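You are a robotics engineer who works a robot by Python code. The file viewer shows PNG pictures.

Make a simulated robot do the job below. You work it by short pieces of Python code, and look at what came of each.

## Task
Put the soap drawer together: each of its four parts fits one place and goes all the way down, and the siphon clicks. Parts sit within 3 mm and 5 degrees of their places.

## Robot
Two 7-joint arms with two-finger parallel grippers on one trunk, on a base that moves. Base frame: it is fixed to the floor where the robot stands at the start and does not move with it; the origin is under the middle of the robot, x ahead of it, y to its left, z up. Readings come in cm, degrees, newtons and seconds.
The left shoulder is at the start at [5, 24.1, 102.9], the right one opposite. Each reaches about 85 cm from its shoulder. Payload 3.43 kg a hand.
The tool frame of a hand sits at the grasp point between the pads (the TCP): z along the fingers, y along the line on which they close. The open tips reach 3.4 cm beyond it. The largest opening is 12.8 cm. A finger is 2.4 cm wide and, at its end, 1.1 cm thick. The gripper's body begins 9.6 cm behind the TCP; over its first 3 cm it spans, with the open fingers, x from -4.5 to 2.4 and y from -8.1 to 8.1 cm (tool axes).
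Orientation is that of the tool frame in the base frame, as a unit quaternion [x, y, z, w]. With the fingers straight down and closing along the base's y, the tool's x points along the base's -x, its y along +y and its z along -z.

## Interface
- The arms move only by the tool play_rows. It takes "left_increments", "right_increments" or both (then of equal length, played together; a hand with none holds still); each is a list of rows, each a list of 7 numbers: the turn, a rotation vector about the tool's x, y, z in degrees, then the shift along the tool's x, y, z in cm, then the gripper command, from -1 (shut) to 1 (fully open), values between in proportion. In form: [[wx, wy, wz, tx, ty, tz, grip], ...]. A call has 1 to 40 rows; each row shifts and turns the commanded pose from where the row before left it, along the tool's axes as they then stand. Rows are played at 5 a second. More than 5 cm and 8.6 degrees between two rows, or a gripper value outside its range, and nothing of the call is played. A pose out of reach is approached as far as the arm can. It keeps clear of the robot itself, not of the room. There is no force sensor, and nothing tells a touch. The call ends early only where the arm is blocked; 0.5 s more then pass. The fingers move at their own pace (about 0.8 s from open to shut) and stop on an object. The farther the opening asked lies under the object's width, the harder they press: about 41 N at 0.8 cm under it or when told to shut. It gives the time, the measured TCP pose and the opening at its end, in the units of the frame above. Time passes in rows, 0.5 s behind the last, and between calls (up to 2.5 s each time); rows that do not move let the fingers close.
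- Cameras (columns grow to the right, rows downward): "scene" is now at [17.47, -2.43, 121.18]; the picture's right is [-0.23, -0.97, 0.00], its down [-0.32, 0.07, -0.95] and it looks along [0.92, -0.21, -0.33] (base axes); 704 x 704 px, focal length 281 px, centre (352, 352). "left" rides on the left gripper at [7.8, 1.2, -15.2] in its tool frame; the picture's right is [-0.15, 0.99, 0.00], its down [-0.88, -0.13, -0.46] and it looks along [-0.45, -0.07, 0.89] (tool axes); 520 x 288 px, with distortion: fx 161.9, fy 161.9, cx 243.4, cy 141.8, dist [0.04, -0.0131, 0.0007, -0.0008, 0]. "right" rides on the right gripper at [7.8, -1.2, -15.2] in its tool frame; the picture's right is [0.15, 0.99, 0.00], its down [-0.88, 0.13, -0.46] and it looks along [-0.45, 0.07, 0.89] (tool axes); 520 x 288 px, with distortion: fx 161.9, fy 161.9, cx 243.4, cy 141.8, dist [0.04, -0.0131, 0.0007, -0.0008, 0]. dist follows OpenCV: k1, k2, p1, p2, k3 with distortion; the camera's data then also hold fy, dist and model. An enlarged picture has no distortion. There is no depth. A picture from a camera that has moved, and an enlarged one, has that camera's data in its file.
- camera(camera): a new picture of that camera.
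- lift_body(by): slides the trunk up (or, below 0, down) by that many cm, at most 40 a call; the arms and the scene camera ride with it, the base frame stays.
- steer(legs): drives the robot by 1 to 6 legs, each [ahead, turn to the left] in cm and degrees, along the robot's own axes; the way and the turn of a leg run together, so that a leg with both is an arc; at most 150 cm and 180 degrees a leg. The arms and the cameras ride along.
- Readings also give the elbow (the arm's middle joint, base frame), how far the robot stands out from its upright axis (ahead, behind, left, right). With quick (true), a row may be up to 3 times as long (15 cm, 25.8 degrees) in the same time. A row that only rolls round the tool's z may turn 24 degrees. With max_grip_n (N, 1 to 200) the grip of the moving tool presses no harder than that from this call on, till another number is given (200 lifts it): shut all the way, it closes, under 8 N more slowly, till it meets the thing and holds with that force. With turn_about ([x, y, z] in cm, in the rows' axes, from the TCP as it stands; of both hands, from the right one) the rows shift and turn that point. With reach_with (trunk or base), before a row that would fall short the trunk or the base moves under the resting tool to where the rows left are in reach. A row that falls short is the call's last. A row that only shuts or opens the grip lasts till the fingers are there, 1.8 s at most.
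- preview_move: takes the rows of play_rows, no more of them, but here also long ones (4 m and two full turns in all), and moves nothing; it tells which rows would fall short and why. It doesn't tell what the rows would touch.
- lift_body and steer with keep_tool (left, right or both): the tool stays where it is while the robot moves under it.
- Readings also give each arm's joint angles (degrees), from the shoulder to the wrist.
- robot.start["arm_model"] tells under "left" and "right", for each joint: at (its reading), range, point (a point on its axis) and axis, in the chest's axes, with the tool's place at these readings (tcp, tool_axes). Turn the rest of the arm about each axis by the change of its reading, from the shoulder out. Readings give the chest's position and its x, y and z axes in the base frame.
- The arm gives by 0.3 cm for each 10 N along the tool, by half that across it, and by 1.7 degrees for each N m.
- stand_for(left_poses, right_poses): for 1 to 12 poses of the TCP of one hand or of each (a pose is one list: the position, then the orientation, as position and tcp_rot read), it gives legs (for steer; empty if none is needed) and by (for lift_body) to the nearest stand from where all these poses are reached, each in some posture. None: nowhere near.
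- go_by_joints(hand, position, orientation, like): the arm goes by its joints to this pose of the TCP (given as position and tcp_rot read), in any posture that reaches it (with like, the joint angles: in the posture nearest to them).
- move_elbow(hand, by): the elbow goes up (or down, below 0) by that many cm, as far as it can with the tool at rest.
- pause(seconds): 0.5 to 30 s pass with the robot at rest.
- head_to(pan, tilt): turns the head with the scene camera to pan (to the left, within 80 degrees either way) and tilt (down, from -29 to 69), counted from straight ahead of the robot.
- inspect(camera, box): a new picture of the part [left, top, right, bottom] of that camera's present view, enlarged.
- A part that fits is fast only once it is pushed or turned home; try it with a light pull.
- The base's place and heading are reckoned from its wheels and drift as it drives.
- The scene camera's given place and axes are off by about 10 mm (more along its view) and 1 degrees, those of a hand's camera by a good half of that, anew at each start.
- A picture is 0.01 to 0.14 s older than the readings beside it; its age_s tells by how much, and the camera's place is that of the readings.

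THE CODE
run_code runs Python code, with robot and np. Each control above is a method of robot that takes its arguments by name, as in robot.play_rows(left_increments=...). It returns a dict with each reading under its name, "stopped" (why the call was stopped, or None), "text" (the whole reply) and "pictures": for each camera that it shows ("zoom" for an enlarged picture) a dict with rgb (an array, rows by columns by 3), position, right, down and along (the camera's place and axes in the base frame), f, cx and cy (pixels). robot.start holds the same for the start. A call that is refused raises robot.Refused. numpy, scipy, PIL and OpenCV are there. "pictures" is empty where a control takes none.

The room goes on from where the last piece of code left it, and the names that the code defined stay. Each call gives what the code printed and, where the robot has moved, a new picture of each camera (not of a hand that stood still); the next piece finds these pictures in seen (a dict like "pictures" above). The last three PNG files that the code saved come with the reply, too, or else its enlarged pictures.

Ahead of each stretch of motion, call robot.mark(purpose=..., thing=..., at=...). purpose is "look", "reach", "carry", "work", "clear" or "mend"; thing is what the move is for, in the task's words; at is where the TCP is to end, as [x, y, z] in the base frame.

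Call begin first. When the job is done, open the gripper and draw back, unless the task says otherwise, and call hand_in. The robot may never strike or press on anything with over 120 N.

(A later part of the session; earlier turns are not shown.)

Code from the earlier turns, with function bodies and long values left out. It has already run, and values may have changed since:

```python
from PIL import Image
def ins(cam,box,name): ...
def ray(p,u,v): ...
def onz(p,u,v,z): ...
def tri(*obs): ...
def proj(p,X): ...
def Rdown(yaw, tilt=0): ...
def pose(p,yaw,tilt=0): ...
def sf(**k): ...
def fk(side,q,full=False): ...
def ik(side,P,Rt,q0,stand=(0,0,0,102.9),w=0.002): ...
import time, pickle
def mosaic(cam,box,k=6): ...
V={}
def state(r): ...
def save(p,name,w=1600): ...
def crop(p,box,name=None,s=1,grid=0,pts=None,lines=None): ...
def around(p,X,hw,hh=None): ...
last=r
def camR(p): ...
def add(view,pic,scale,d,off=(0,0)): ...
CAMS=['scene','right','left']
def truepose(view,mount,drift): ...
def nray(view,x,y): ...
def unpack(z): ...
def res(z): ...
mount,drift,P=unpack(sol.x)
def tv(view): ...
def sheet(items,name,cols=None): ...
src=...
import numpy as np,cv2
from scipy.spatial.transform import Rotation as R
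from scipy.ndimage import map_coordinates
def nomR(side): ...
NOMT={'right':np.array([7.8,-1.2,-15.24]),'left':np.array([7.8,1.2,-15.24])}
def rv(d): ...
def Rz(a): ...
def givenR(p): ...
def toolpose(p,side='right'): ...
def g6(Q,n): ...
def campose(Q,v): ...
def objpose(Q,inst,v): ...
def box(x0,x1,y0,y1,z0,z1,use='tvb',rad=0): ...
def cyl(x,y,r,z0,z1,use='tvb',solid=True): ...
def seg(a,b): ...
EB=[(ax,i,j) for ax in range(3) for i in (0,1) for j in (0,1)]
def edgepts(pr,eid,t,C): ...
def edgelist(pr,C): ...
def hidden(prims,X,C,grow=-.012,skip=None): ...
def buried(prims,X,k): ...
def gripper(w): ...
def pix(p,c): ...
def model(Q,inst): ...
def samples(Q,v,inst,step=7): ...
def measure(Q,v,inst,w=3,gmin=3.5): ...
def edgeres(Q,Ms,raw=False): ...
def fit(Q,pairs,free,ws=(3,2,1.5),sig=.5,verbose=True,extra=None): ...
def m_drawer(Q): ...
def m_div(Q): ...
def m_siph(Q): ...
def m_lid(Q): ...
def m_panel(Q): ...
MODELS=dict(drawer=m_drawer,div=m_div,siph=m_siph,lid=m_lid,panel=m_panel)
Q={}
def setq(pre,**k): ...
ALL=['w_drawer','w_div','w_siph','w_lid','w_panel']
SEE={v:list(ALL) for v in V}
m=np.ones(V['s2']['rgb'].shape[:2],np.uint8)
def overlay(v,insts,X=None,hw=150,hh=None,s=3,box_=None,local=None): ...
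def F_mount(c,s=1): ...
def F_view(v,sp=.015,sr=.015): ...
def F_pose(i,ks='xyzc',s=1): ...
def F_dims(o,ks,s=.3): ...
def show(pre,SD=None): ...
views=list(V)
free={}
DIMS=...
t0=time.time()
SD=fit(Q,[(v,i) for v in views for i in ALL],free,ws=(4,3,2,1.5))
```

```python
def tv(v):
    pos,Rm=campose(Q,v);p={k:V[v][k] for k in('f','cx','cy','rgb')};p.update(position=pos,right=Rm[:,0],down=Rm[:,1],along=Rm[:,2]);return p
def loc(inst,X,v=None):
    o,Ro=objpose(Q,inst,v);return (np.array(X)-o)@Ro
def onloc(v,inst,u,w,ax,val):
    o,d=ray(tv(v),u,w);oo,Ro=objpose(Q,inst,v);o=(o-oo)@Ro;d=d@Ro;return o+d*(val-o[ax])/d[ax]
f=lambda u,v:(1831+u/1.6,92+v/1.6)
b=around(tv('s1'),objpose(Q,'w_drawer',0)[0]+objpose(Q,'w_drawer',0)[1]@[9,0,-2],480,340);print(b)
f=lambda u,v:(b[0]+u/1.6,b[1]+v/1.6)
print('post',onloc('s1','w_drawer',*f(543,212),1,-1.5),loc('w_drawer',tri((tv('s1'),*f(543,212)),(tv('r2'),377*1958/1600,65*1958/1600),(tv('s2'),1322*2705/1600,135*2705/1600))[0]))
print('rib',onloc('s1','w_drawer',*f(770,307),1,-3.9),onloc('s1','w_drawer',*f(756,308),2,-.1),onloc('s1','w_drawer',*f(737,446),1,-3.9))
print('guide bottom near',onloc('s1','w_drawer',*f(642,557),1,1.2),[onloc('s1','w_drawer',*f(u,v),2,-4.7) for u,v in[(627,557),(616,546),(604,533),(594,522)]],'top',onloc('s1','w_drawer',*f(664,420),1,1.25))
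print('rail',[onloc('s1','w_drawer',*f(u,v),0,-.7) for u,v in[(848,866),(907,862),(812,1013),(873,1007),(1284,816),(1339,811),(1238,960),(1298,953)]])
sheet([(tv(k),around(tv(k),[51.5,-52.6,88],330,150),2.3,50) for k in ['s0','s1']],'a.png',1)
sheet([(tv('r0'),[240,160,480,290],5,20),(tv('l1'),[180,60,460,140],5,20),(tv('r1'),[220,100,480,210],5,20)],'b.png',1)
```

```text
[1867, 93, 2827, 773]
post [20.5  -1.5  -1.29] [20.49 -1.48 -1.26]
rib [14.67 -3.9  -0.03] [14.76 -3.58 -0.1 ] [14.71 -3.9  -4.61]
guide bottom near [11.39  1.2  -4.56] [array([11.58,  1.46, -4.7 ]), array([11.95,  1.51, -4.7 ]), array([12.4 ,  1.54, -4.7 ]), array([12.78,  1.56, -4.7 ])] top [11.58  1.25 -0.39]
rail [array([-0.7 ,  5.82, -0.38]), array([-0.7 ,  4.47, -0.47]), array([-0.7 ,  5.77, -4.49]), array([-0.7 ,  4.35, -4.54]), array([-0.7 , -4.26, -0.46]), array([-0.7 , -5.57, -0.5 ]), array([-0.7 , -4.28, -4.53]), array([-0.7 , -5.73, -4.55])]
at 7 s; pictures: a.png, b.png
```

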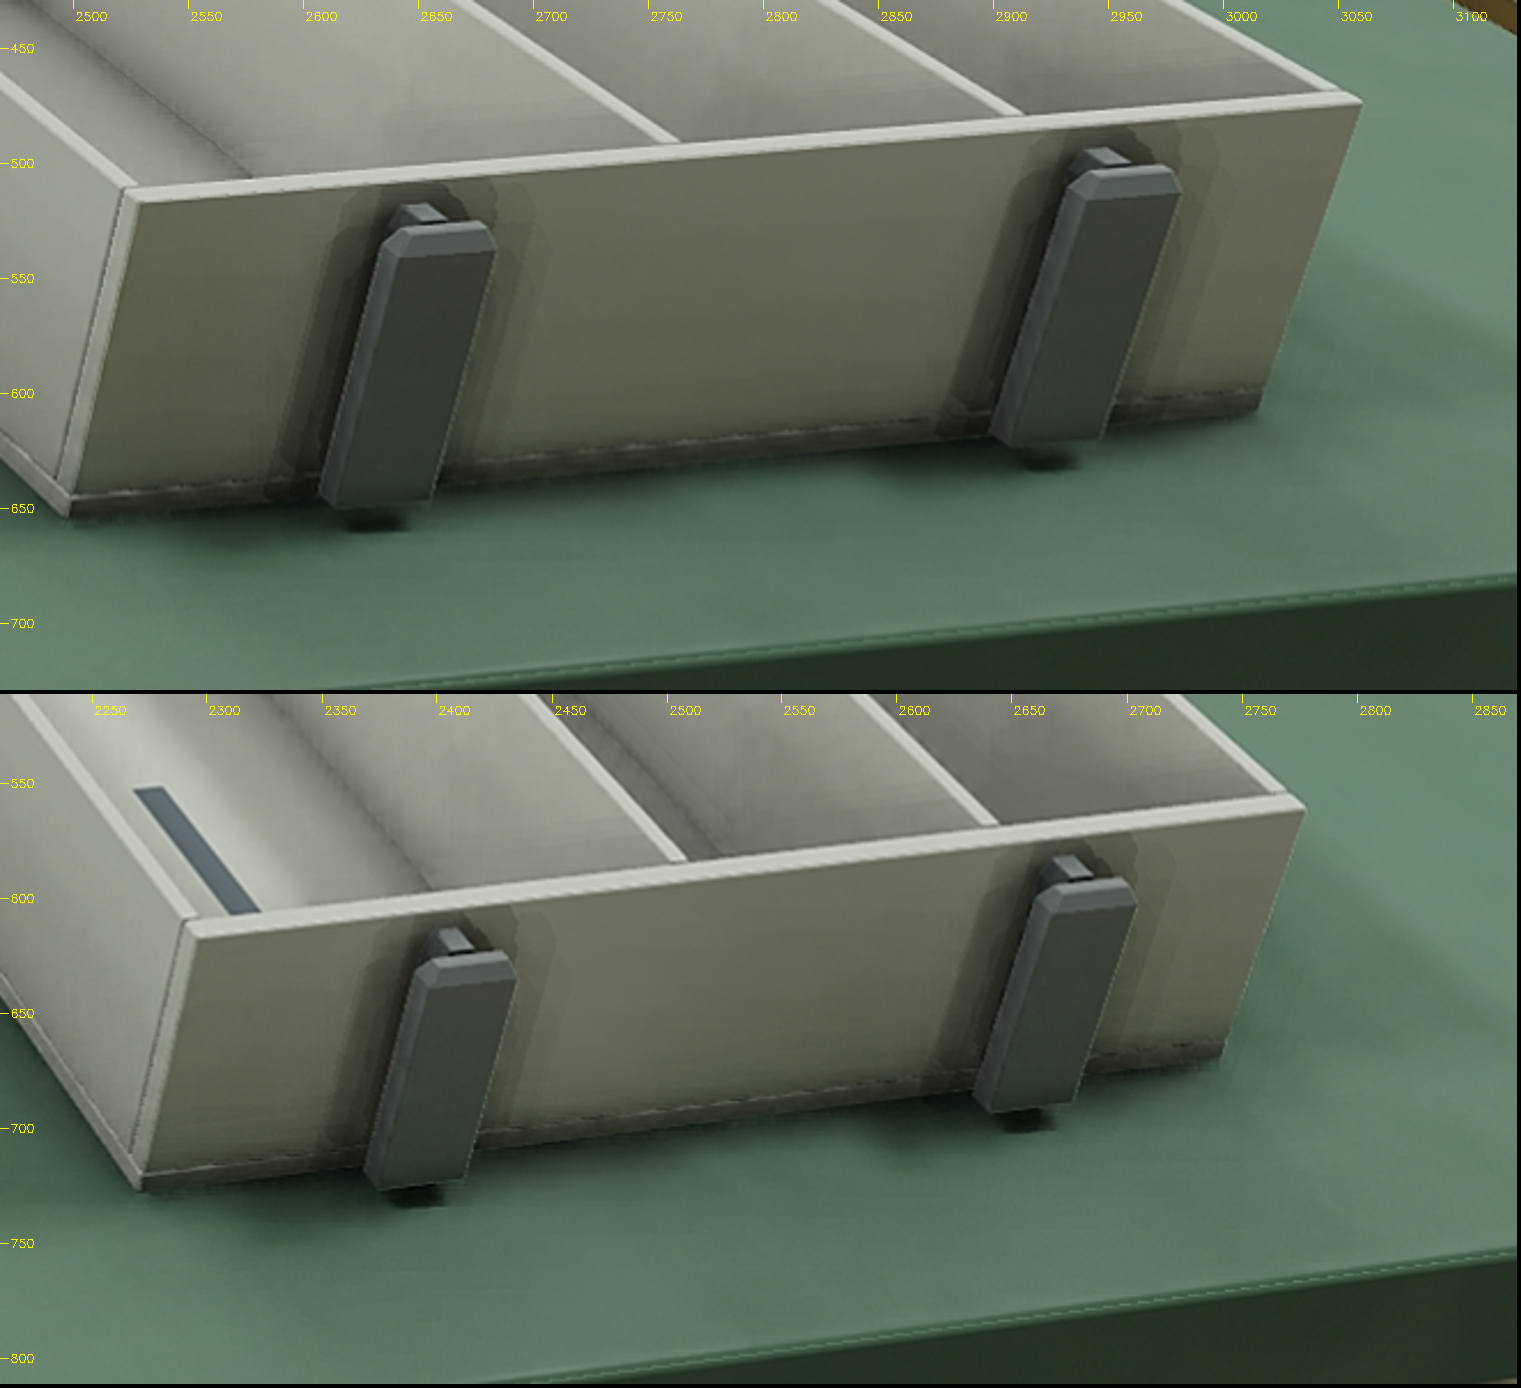

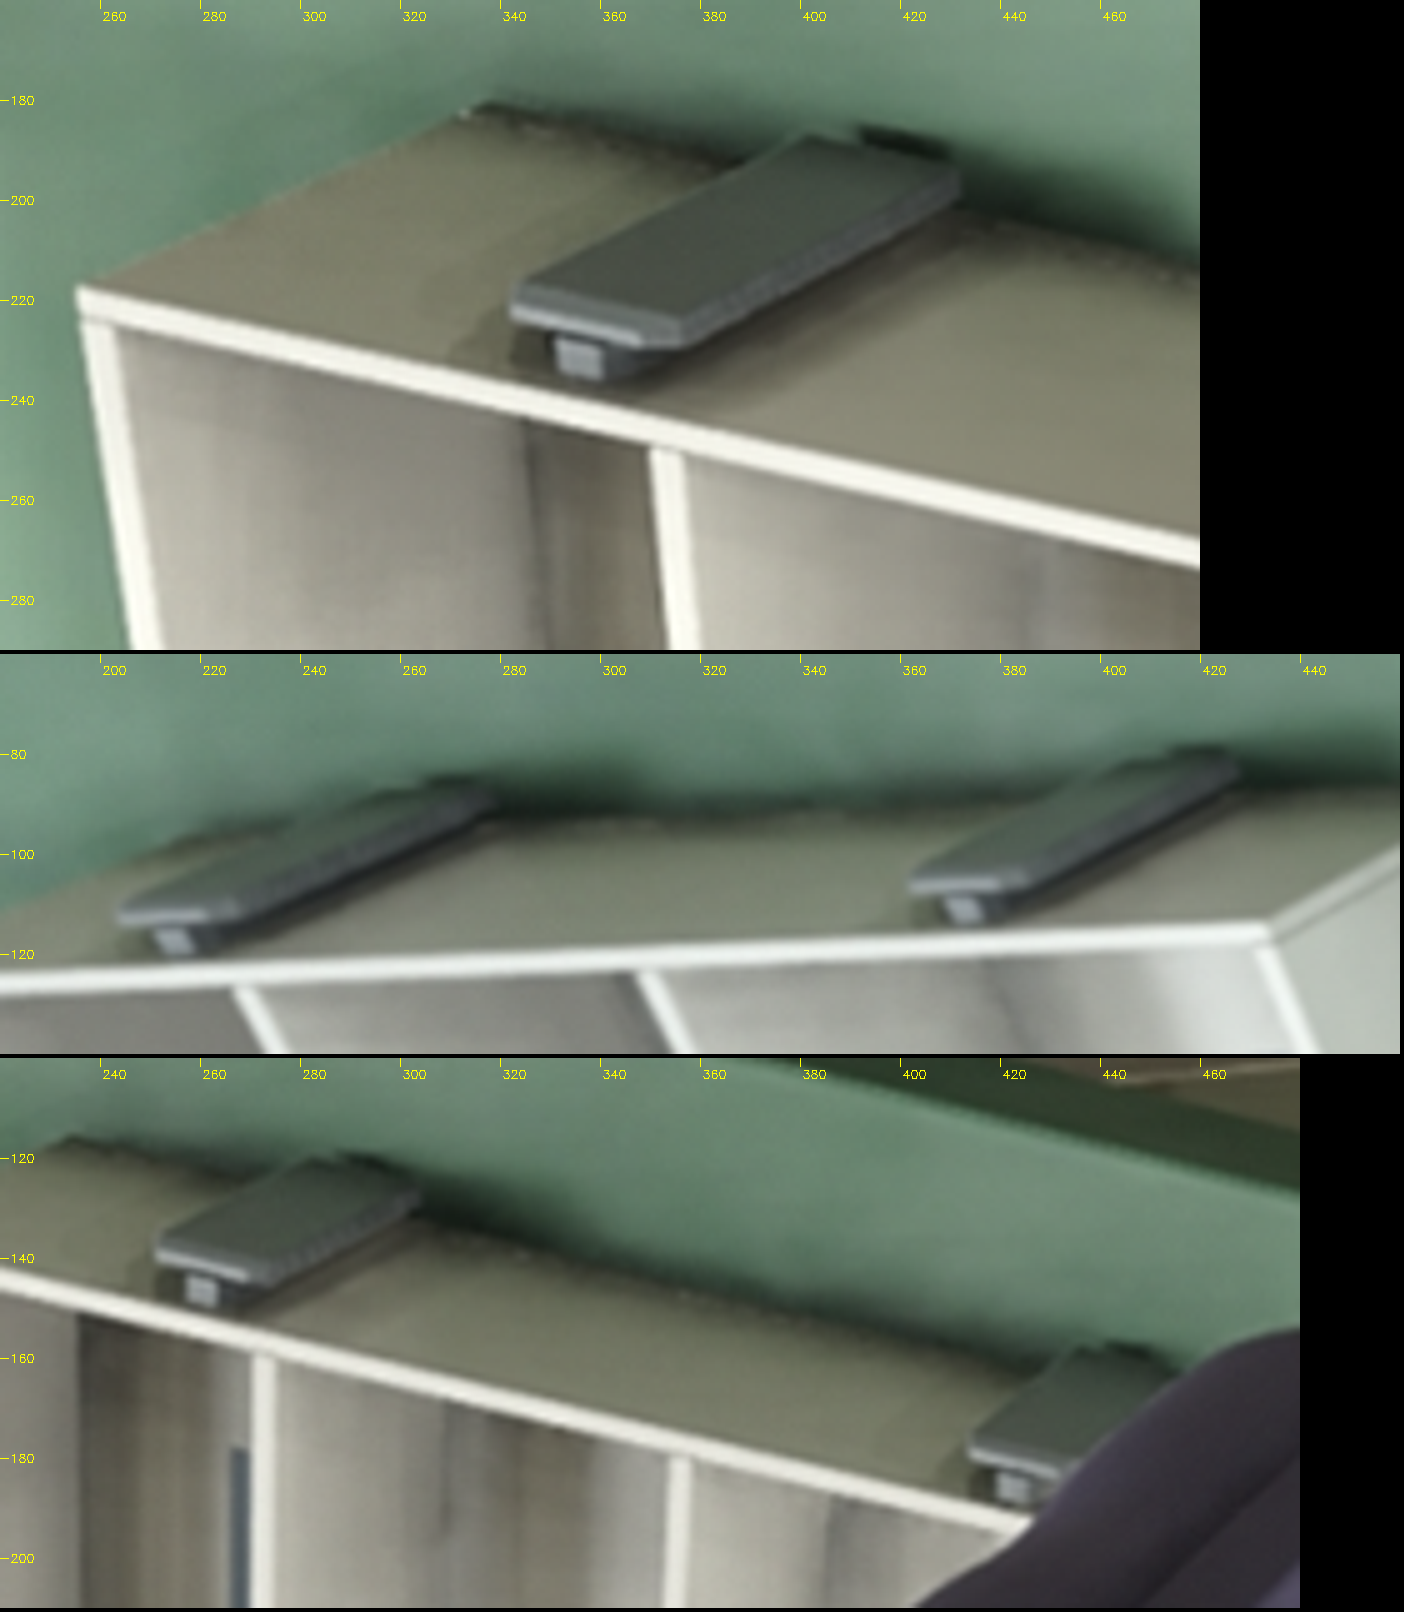

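```python
Q['detail']=1
setq('drawer',gx=12.15,gg=.44,gw=.38,gd=.32,gz=-.4,rx=14.85,rw=.3,rd=.35,rz=-.1,px=20.5,py=-1.5,pr=.6,pz=-1.27,k1=.62,k0=.32,kc=0,ky=5,kw=1.4,kb=-4.65,kz=-.35,kn=.6)
DIMS['drawer']='L W t y1 y2 gx gg gw gd rx rw rd rz px py pr k1 k0 kc ky kw kb'
free.update(F_dims('drawer',DIMS['drawer'],.2))
free.update(F_pose('w_div','ab'));free.update(F_pose('w_siph','ab'))
SD=fit(Q,[(v,i) for v in views for i in ALL],free,ws=(3,2,1.5),verbose=False)
for pre in ['m_scene','m_right','m_left','drift']+ALL+list(DIMS): show(pre,SD)
sheet([overlay(v,['w_drawer'],hw=130,hh=110,s=3,local=[14,0,-2]) for v in ['s1','s2']]+[overlay(v,['w_drawer'],hw=130,hh=110,s=3,local=[0,-5,-2]) for v in ['s1','r0']],'a.png',2)

# ---- motion helpers
from scipy.spatial.transform import Slerp
from scipy.interpolate import PchipInterpolator,CubicSpline
def gval(w): return float(np.clip(w/6.4-1,-1,1))
def torows(P0,R0,poses):
    rows=[]
    for P1,R1,g in poses:
        rows.append([*map(float,(R0.inv()*R1).as_rotvec(degrees=True)),*map(float,R0.inv().apply(np.array(P1)-P0)),float(g)]);P0,R0=np.array(P1,float),R1
    return rows
def ypr(Rt):
    """yaw (deg) and the remaining small tilt (world rotation vector, deg) of a fingers-down orientation"""
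    z=Rt.as_matrix()[:,2];ax=np.cross([0,0,-1],z);n=np.linalg.norm(ax)
    tl=ax/n*np.degrees(np.arcsin(min(1,n))) if n>1e-9 else np.zeros(3)
    M=(R.from_rotvec(tl,degrees=True).inv()*Rt).as_matrix()
    return np.degrees(np.arctan2(-M[1,0],-M[0,0])),tl
def mkR(yaw,tl=(0,0,0)): return R.from_rotvec(np.array(tl,float),degrees=True)*Rdown(yaw)
def plan(ways,vmax=4.0,wmax=8.0,ease=3,n=None):
    """ways: (P,yaw,tilt,width) ; a smooth path from the commanded pose, eased at both ends"""
    K=np.array([[*CMD['P'],CMD['yaw'],*CMD['tl'],CMD['w']]]+[[*w[0],w[1],*w[2],w[3]] for w in ways],float)
    cost=lambda D:np.maximum(np.linalg.norm(D[:,:3],axis=1)/vmax,np.hypot(D[:,3],np.linalg.norm(D[:,4:7],axis=1))/wmax)+1e-6
    s=np.r_[0,np.cumsum(cost(np.diff(K,axis=0)))]
    dense=(PchipInterpolator(s,K) if len(K)>2 else (lambda t:K[0]+np.outer(t/s[-1],K[1]-K[0])))(np.linspace(0,s[-1],600))
    c=np.r_[0,np.cumsum(cost(np.diff(dense,axis=0)))]
    N=n or 1
    while True:
        v=np.minimum(1,np.minimum(np.arange(1,N+1),np.arange(N,0,-1))/(ease+1.))
        if n or v.sum()>=c[-1]: break
        N+=1
    u=np.cumsum(v)/v.sum()*c[-1];T=np.stack([np.interp(u,c,dense[:,i]) for i in range(8)],1)
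    return T
def rows_of(T): return torows(CMD['P'],mkR(CMD['yaw'],CMD['tl']),[(t[:3],mkR(t[3],t[4:7]),gval(t[7])) for t in T])
def preview(T):
    r=robot.preview_move(right_increments=rows_of(T));print(len(T),r['text'])
def now(r=None):
    p=(r or {}).get('pictures',{}).get('right') or robot.camera(camera='right')['pictures']['right']
    P,Rt=toolpose(p);y,tl=ypr(R.from_matrix(Rt));y=CMD['yaw']+(y-CMD['yaw']+180)%360-180 if 'CMD' in globals() else y
    return P,y,tl
def play(T,**k):
    global last
    r=robot.play_rows(right_increments=rows_of(T),**k);last=r;t=T[-1]
    CMD.update(P=t[:3].copy(),yaw=t[3],tl=t[4:7].copy(),w=t[7])
    P,y,tl=now(r)
    print('rows',len(T),'stopped',r['stopped'],'clock',r['clock'],'width',r['right_gripper_width'],'joints',r['right_joint angles'],'chest',r['chest position'])
    print('  cmd',CMD['P'],round(CMD['yaw'],2),CMD['tl'],' at',P,round(y,2),tl,' err',P-CMD['P'],'read',r['right_position'])
    return r
P_,y_,tl_=now();CMD=dict(P=P_,yaw=y_,tl=tl_,w=12.8);print(CMD)
Z=(0,0,0)
T=plan([([80,-14.5,116],70,Z,6),([82.24,-16.62,103],81.03,Z,4)]);print(T[:,[0,1,2,3,7]]);preview(T)
```

```text
m_scene x=0.171(0.15) y=0.009(0.16) z=1.239(0.11) a=0.693(0.02) b=0.156(0.04) c=0.145(0.02)
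m_right x=-0.420(0.13) y=0.245(0.05) z=0.562(0.20) a=0.397(0.03) b=-0.288(0.03) c=-0.268(0.04)
m_left x=-0.085(0.14) y=0.767(0.05) z=0.146(0.19) a=0.150(0.03) b=0.548(0.03) c=0.323(0.04)
drift x=-0.126(0.06) y=0.040(0.03) c=0.219(0.02)
w_drawer x=52.103(0.07) y=-52.595(0.16) z=90.610(0.18) c=-5.896(0.04)
w_div x=82.240(0.06) y=-16.609(0.16) z=90.444(0.18) c=-8.910(0.10) a=-0.009(0.07) b=-1.896(0.17)
w_siph x=65.622(0.06) y=-14.001(0.15) z=89.750(0.18) c=-8.875(0.05) a=0.007(0.07) b=0.642(0.10)
w_lid x=82.779(0.06) y=0.866(0.15) z=86.953(0.19) c=81.021(0.07)
w_panel x=83.341(0.06) y=16.789(0.15) z=92.856(0.18) c=89.477(0.05)
drawer L=24.001(0.02) W=18.028(0.02) H=5.000(0.30) t=0.288(0.00) y1=1.051(0.00) y2=-4.062(0.01) gx=11.980(0.02) gg=0.391(0.01) gw=0.392(0.01) gd=0.430(0.01) gz=-0.400 rx=14.765(0.02) rw=0.296(0.01) rd=0.370(0.02) rz=-0.100(0.20) px=20.486(0.02) py=-1.493(0.02) pr=0.510(0.01) pz=-1.270 k1=0.707(0.01) k0=0.395(0.01) kc=0.074(0.02) ky=5.020(0.01) kw=1.372(0.01) kb=-4.530(0.02) kz=-0.350 kn=0.600
div t=0.313(0.01) W=7.382(0.01) H=4.375(0.01) ht=0.535(0.02) hw=3.175(0.01) hh=2.210(0.01)
siph x0=-2.730(0.02) x1=4.009(0.02) W=4.652(0.01) t=0.245(0.01) x2=8.531(0.02) tw=2.965(0.01) tz=-0.036(0.02) tt=0.200 hx=0.063(0.02) hl=3.100(0.02) ht=0.952(0.01) hh=2.116(0.01) r=0.839(0.00) H=3.672(0.02)
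lid L=14.685(0.01) W=5.404(0.01) t=0.200 cx=0.006(0.01) r=1.888(0.00) h=1.528(0.01) pl=14.000 pw=4.600 H=0.750
panel t=1.184(0.01) L=19.955(0.02) H=6.641(0.02) cd=0.666(0.01) cc=0.136(0.03) cy=4.959(0.01) cw=2.105(0.03) cb=-6.330(0.07) cz=-1.570(0.04)
{'P': array([ 67.28,  -5.54, 134.78]), 'yaw': np.float64(19.750409644058134), 'tl': array([-0.01,  0.05,  0.  ]), 'w': 12.8}
[[ 67.77  -5.86 134.38  21.59  12.57]
 [ 68.73  -6.51 133.53  25.27  12.1 ]
 [ 70.18  -7.48 132.16  30.79  11.4 ]
 [ 72.1   -8.77 130.13  38.15  10.45]
 [ 74.01 -10.08 127.81  45.5    9.49]
 [ 75.89 -11.38 125.11  52.86   8.51]
 [ 77.61 -12.62 122.1   59.74   7.56]
 [ 79.04 -13.7  118.9   65.71   6.68]
 [ 80.14 -14.62 115.51  70.63   5.89]
 [ 81.   -15.37 112.01  74.63   5.22]
 [ 81.67 -15.98 108.45  77.82   4.66]
 [ 82.03 -16.34 105.74  79.68   4.31]
 [ 82.19 -16.54 103.91  80.64   4.1 ]
 [ 82.24 -16.62 103.    81.03   4.  ]]
14 every row is in reach
at 7 s; pictures: scene, a.png
```

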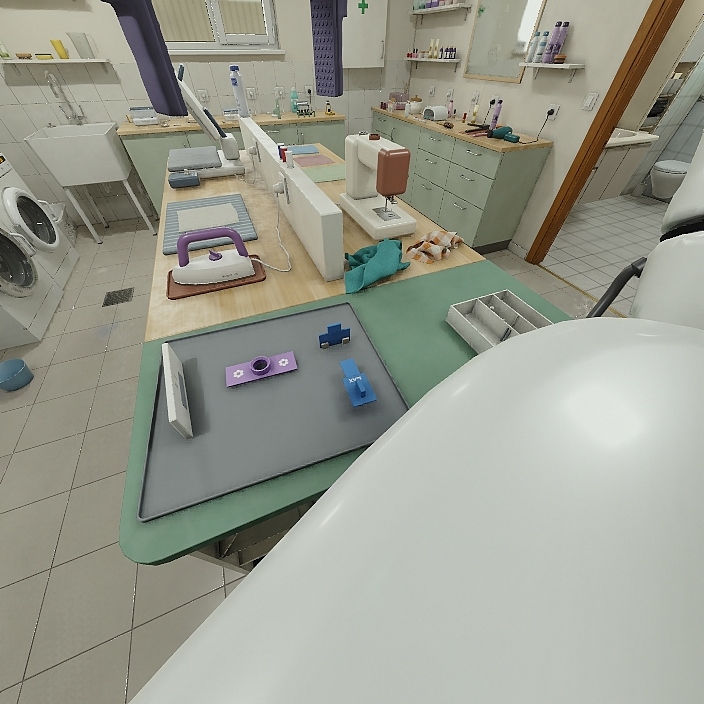

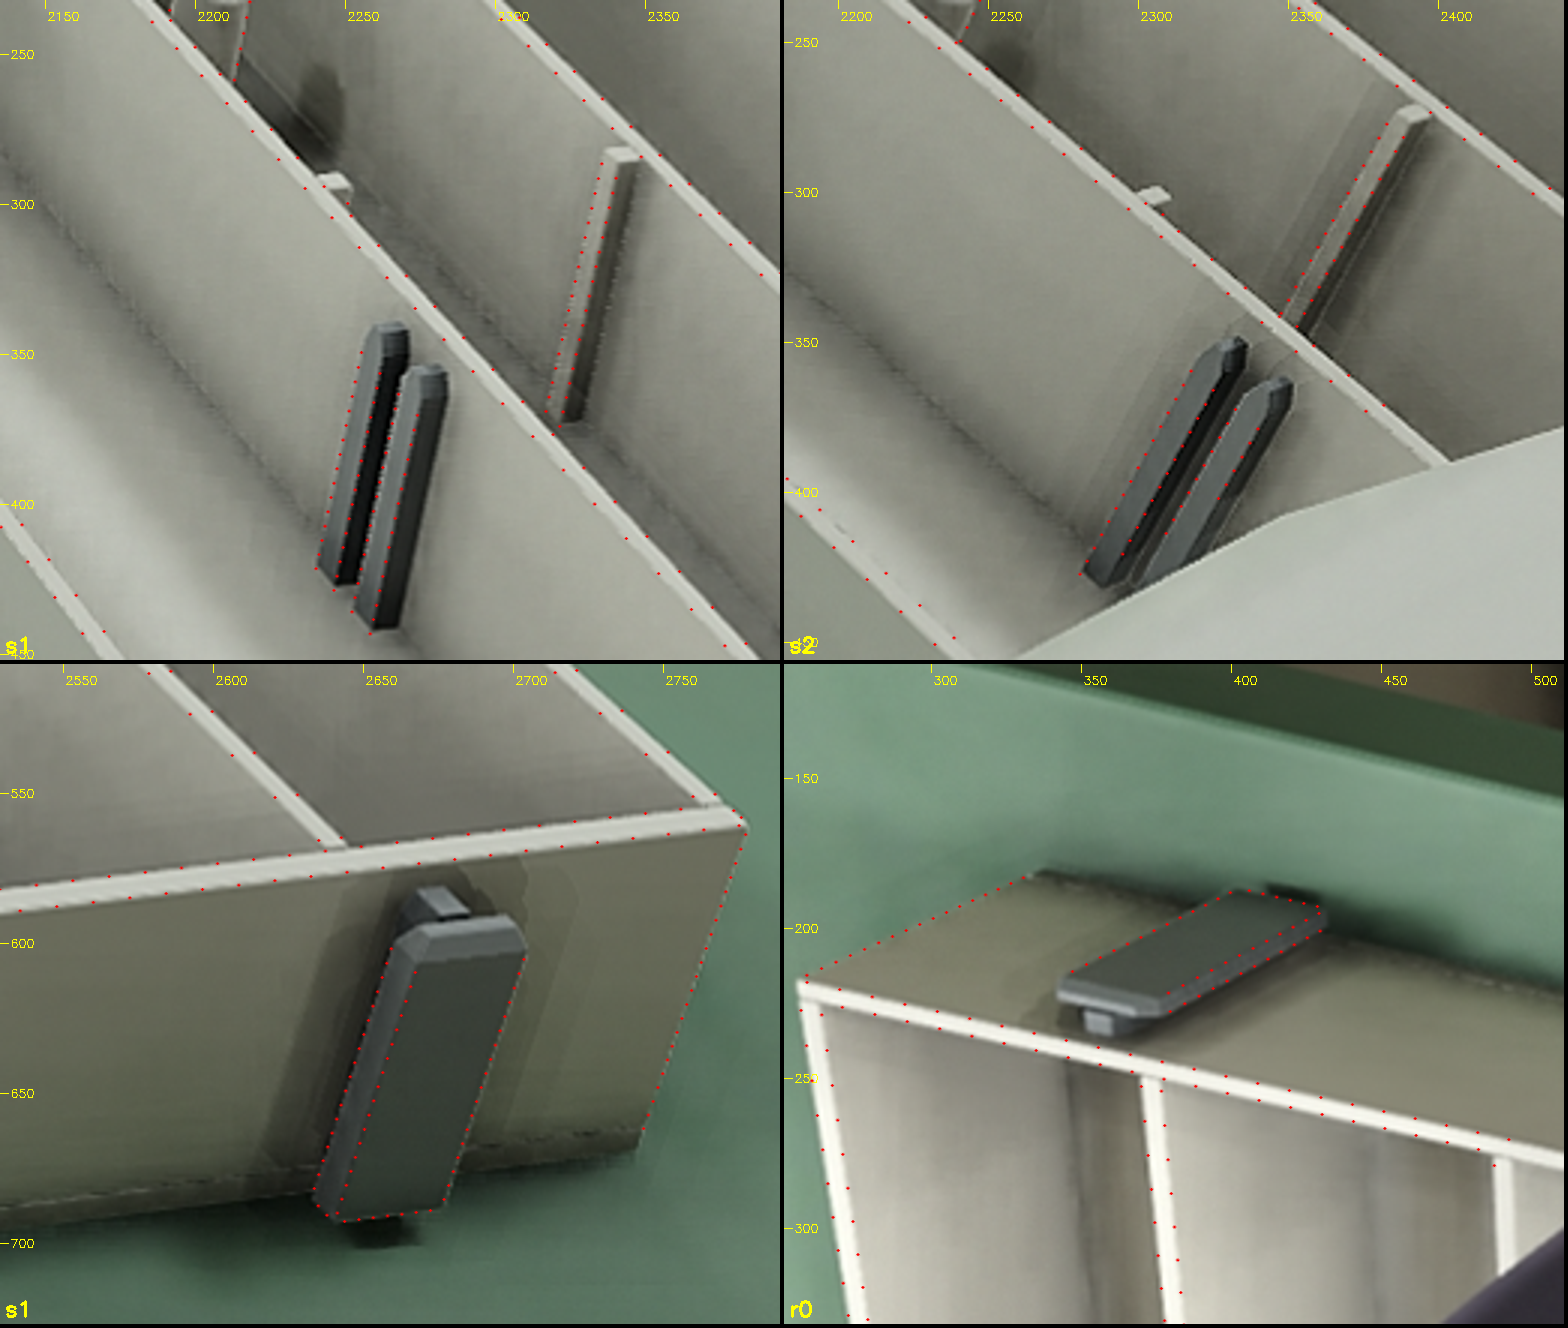

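```python
robot.mark(purpose='reach',thing='divider',at=[82.2,-16.6,94.3])
r=play(T)
def grab(n,rbox=[0,0,520,200],sbox=None,lbox=None,see=None):
    V['r%s'%n]=mosaic('right',rbox)
    if sbox: V['s%s'%n]=mosaic('scene',sbox)
    if lbox: V['l%s'%n]=mosaic('left',lbox)
    for c in 'rsl':
        k='%s%s'%(c,n)
        if k in V: V[k]['st']=state(last);SEE[k]=list(see or ALL)
grab(3,sbox=[140,270,570,450],lbox=[80,30,250,170])
save(V['r3'],'a.png',1800)
```

```text
rows 14 stopped None clock 10.1 width 4.0 joints [-51.4, 121.7, 45.2, 92.0, 109.1, -79.3, -37.1] chest [24.3, 4.43, 121.72]
  cmd [ 82.24 -16.62 103.  ] 81.03 [0. 0. 0.]  at [ 82.05 -16.52 102.94] 81.11 [-0.04  0.02  0.  ]  err [-0.19  0.1  -0.06] read [82.25, -16.53, 103.05]
at 10 s; pictures: scene, right, a.png
```

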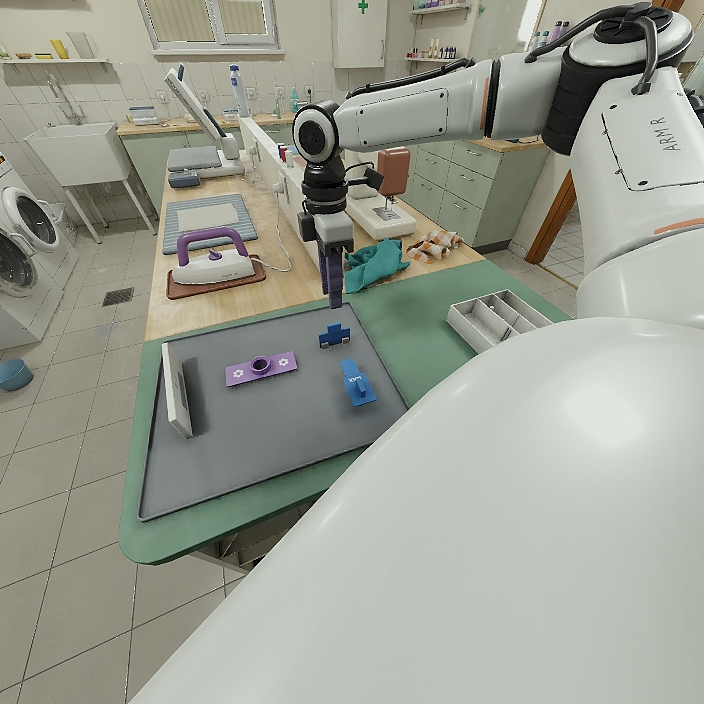

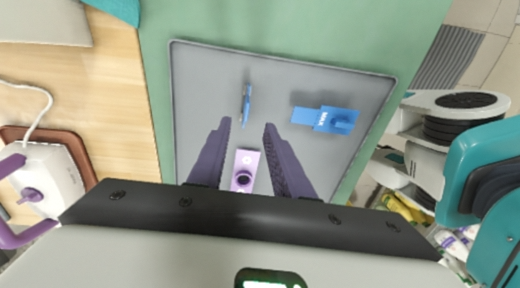

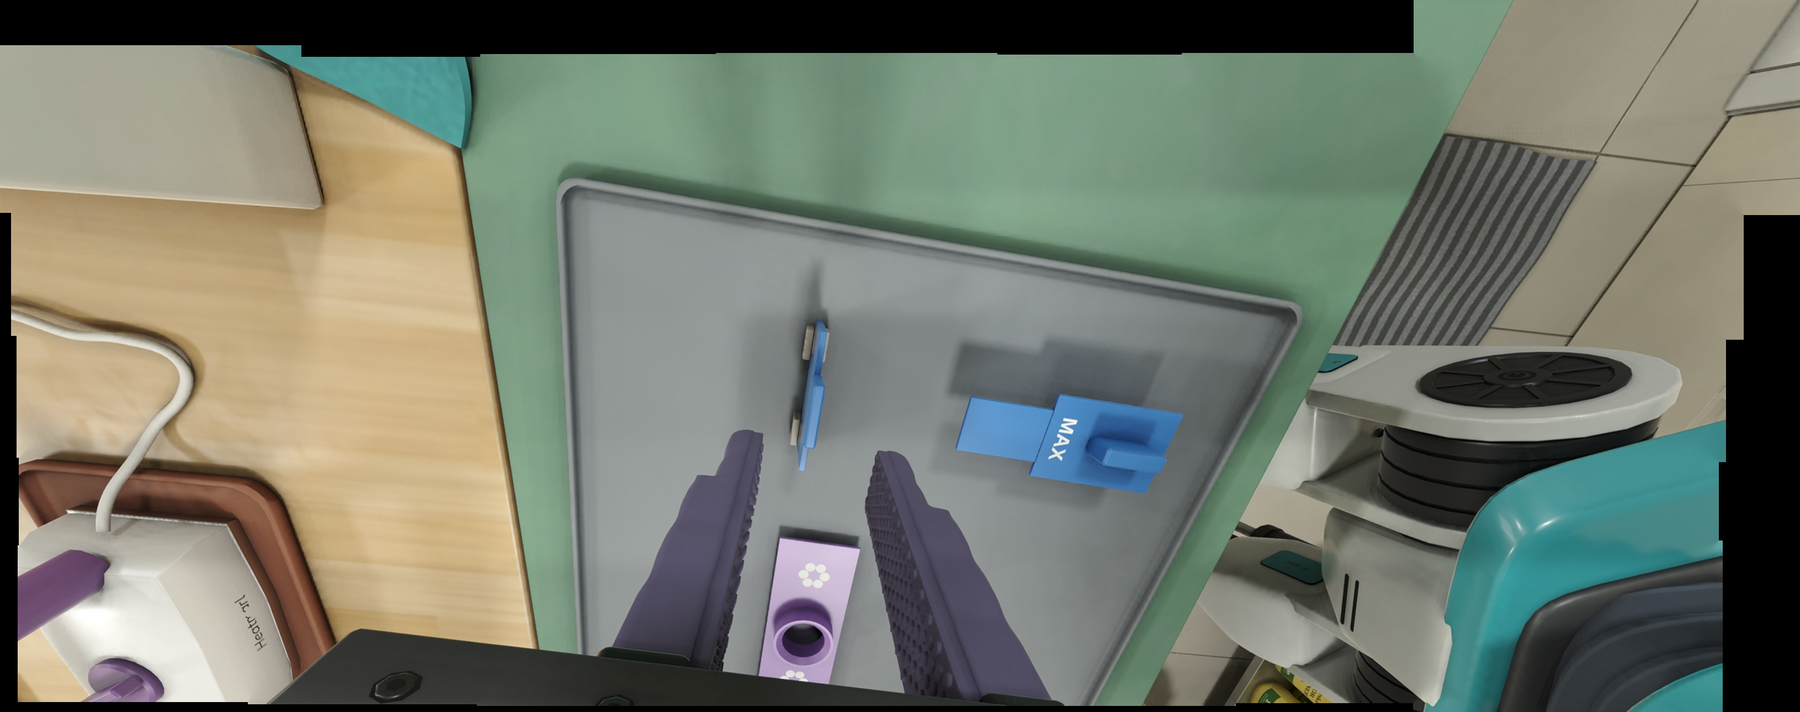

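```python
np.set_printoptions(precision=3,suppress=True,linewidth=170)
for k in ['s2','s3','l2','l3']: print(k,V[k]['position'],V[k]['along'],V[k]['right'])
def shoulder_mask(k):
    p=V[k];m=np.ones(p['rgb'].shape[:2],np.uint8);s2=V['s2']
    poly=np.array([[560,961],[1090,425],[1260,298],[1380,232],[1530,180],[1900,150],[1900,961]])*2705/1600-[s2['cx'],s2['cy']]+[p['cx'],p['cy']]
    cv2.fillPoly(m,[poly.astype(np.int32)],0);p['mask']=m>0
shoulder_mask('s3')
# first: only this view's own correction, loosely
for k in ['r3','s3','l3']:
    fit(Q,[(k,i) for i in ALL],F_view(k,.3,.3),ws=(10,6,3,1.5));show('e_'+k)
```

```text
s2 [ 38.75   2.52 135.02] [ 0.59  -0.315 -0.743] [-0.471 -0.882  0.   ]
s3 [ 38.75   2.51 134.97] [ 0.59  -0.315 -0.744] [-0.471 -0.882  0.   ]
l2 [ 56.25  22.15 147.53] [ 0.446  0.092 -0.89 ] [-0.2    0.98   0.002]
l3 [ 56.25  22.14 147.53] [ 0.446  0.092 -0.89 ] [-0.2    0.98   0.002]
r3/w_div n66 0.75; r3/w_siph n254 0.31; r3/w_lid n88 0.37
e_r3 x=-0.073 y=-0.117 z=-0.114 a=0.121 b=-0.288 c=-0.061
s3/w_drawer n327 0.12; s3/w_div n98 0.14; s3/w_siph n219 0.21; s3/w_lid n150 0.14; s3/w_panel n114 0.12
e_s3 x=0.019 y=-0.006 z=0.025 a=0.002 b=0.027 c=-0.011
l3/w_div n58 0.17; l3/w_siph n131 0.35; l3/w_lid n87 0.15; l3/w_panel n114 0.25
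e_l3 x=-0.019 y=0.056 z=-0.028 a=-0.075 b=0.007 c=-0.038
at 10 s; pictures: none, as the robot has not moved
```

```python
def gfit(ws=(3,2,1.5),verbose=False,sp=.015,sr=.015,views=None,extra_free={}):
    views=views or [v for v in V if v in SEE]
    free={}
    for c in CAMS: free.update(F_mount(c))
    for v in views: free.update(F_view(v,sp,sr))
    free.update({'drift.x':(0,.5),'drift.y':(0,.5),'drift.c':(0,.5)})
    insts=sorted(set(i for v in views for i in SEE[v]))
    for i in insts: free.update(F_pose(i,'xyzc' if i in('w_drawer','w_lid','w_panel') or i.endswith('_drawer') else 'xyzabc'))
    for o,ks in DIMS.items(): free.update(F_dims(o,ks,.2))
    free.update(extra_free)
    return fit(Q,[(v,i) for v in views for i in SEE[v]],free,ws=ws,verbose=verbose)
SD=gfit(verbose=True)
for pre in ['m_scene','m_right','m_left','drift']+ALL+list(DIMS): show(pre,SD)
for v in V: print(v,g6(Q,'e_'+v))
def fingers(v,box_,s=3,src=None):
    p=tv(v);rk='r'+v[1:];P,Rt=toolpose(V[rk]);w=V[rk]['st']['right_gripper_width'];L=[]
    for sg in(1,-1):
        c=np.array([[1.2,sg*w/2,-3],[1.2,sg*w/2,3.4],[-1.2,sg*w/2,3.4],[-1.2,sg*w/2,-3],[1.2,sg*(w/2+1.1),3.4],[-1.2,sg*(w/2+1.1),3.4]])
        u=proj(p,c@Rt.T+P);L+=[(u[0],u[1]),(u[1],u[2]),(u[2],u[3]),(u[1],u[4]),(u[4],u[5]),(u[5],u[2])]
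    return crop(p,box_,None,s,50,None,L)
P_,Rt=toolpose(V['r3'])
sheet([fingers('r3',around(tv('r3'),P_+[0,0,-3],230,170),2.5),fingers('s3',around(tv('s3'),P_+[0,0,-2],80,110),4),overlay('r3',['w_div'],hw=100,hh=160,s=3),fingers('l3',around(tv('l3'),P_+[0,0,-2],110,90),4)],'a.png',2)
sheet([overlay('r3',['w_siph'],hw=260,hh=130,s=3,local=[3,0,0])],'b.png')
```

```text
s0/w_drawer n713 0.17; s0/w_div n97 0.21; s0/w_siph n173 0.26; s0/w_lid n123 0.16; s0/w_panel n125 0.26; r0/w_drawer n143 0.14; r0/w_siph n31 0.18; l0/w_drawer n236 0.34; l0/w_siph n17 0.16; s1/w_drawer n677 0.13; s1/w_div n84 0.18; s1/w_siph n180 0.25; s1/w_lid n127 0.17; s1/w_panel n122 0.10; r1/w_drawer n182 0.15; r1/w_siph n89 0.27; r1/w_lid n27 0.31; r1/w_panel n6 0.10; l1/w_drawer n481 0.15; l1/w_siph n90 0.27; l1/w_panel n19 0.37; s2/w_drawer n333 0.10; s2/w_div n98 0.12; s2/w_siph n208 0.24; s2/w_lid n149 0.10; s2/w_panel n137 0.13; r2/w_drawer n186 0.10; r2/w_div n46 0.15; r2/w_siph n128 0.23; r2/w_lid n103 0.29; r2/w_panel n94 0.24; l2/w_drawer n105 0.12; l2/w_div n58 0.21; l2/w_siph n133 0.24; l2/w_lid n93 0.15; l2/w_panel n114 0.24; r3/w_div n71 0.51; r3/w_siph n241 0.29; r3/w_lid n81 0.22; s3/w_drawer n327 0.12; s3/w_div n98 0.15; s3/w_siph n206 0.22; s3/w_lid n150 0.10; s3/w_panel n114 0.11; l3/w_div n57 0.19; l3/w_siph n122 0.23; l3/w_lid n94 0.16; l3/w_panel n114 0.27
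m_scene x=0.255(0.04) y=-0.132(0.06) z=1.141(0.05) a=0.684(0.02) b=0.173(0.03) c=0.131(0.02)
m_right x=-0.388(0.03) y=0.147(0.03) z=0.418(0.07) a=0.331(0.03) b=-0.361(0.03) c=-0.288(0.03)
m_left x=-0.188(0.03) y=0.762(0.03) z=-0.030(0.07) a=0.159(0.02) b=0.532(0.02) c=0.327(0.03)
drift x=-0.032(0.03) y=0.018(0.02) c=0.235(0.01)
w_drawer x=52.070(0.04) y=-52.605(0.04) z=90.853(0.07) c=-5.887(0.04)
w_div x=82.160(0.02) y=-16.681(0.03) z=90.664(0.07) c=-8.946(0.07) a=-0.023(0.06) b=-1.731(0.10)
w_siph x=65.581(0.03) y=-14.079(0.03) z=89.977(0.07) c=-8.882(0.04) a=-0.049(0.05) b=0.869(0.06)
w_lid x=82.700(0.02) y=0.768(0.03) z=87.170(0.08) c=81.038(0.05)
w_panel x=83.278(0.02) y=16.673(0.03) z=93.045(0.08) c=89.476(0.04)
drawer L=23.954(0.01) W=18.004(0.01) H=5.000 t=0.289(0.00) y1=1.050(0.00) y2=-4.055(0.00) gx=11.954(0.01) gg=0.392(0.01) gw=0.391(0.01) gd=0.432(0.01) gz=-0.400 rx=14.712(0.01) rw=0.296(0.01) rd=0.398(0.01) rz=-0.127(0.01) px=20.444(0.02) py=-1.485(0.02) pr=0.506(0.00) pz=-1.270 k1=0.710(0.01) k0=0.399(0.01) kc=0.081(0.01) ky=5.010(0.00) kw=1.371(0.01) kb=-4.514(0.02) kz=-0.350 kn=0.600
div t=0.311(0.01) W=7.366(0.01) H=4.354(0.01) ht=0.478(0.01) hw=3.176(0.01) hh=2.230(0.01)
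siph x0=-2.751(0.02) x1=4.013(0.02) W=4.645(0.00) t=0.244(0.01) x2=8.508(0.02) tw=2.961(0.00) tz=-0.015(0.01) tt=0.200 hx=0.029(0.02) hl=3.105(0.01) ht=0.955(0.01) hh=2.124(0.01) r=0.838(0.00) H=3.672(0.02)
lid L=14.664(0.01) W=5.388(0.01) t=0.200 cx=0.003(0.00) r=1.888(0.00) h=1.524(0.01) pl=14.000 pw=4.600 H=0.750
panel t=1.182(0.00) L=19.931(0.02) H=6.640(0.01) cd=0.668(0.01) cc=0.138(0.02) cy=4.962(0.01) cw=2.104(0.02) cb=-6.329(0.05) cz=-1.579(0.03)
s0 [-0.012  0.007 -0.002  0.003 -0.002  0.004]
r0 [-0.014 -0.021  0.014 -0.015  0.001 -0.028]
l0 [ 0.001 -0.014  0.019 -0.012 -0.011 -0.007]
s1 [ 0.014  0.001 -0.003 -0.01   0.001  0.013]
r1 [-0.012  0.017 -0.037  0.026  0.039  0.007]
l1 [ 0.022  0.009 -0.025  0.024 -0.01   0.026]
s2 [-0.002 -0.007  0.001 -0.001  0.    -0.01 ]
r2 [ 0.023  0.012  0.04   0.01  -0.039  0.024]
l2 [-0.013  0.001  0.005 -0.01   0.007 -0.01 ]
r3 [ 0.001  0.    -0.017 -0.002 -0.008 -0.004]
s3 [ 0.001 -0.002  0.004 -0.001  0.003 -0.007]
l3 [-0.01  -0.005  0.002 -0.008  0.009 -0.009]
at 10 s; pictures: a.png, b.png
```

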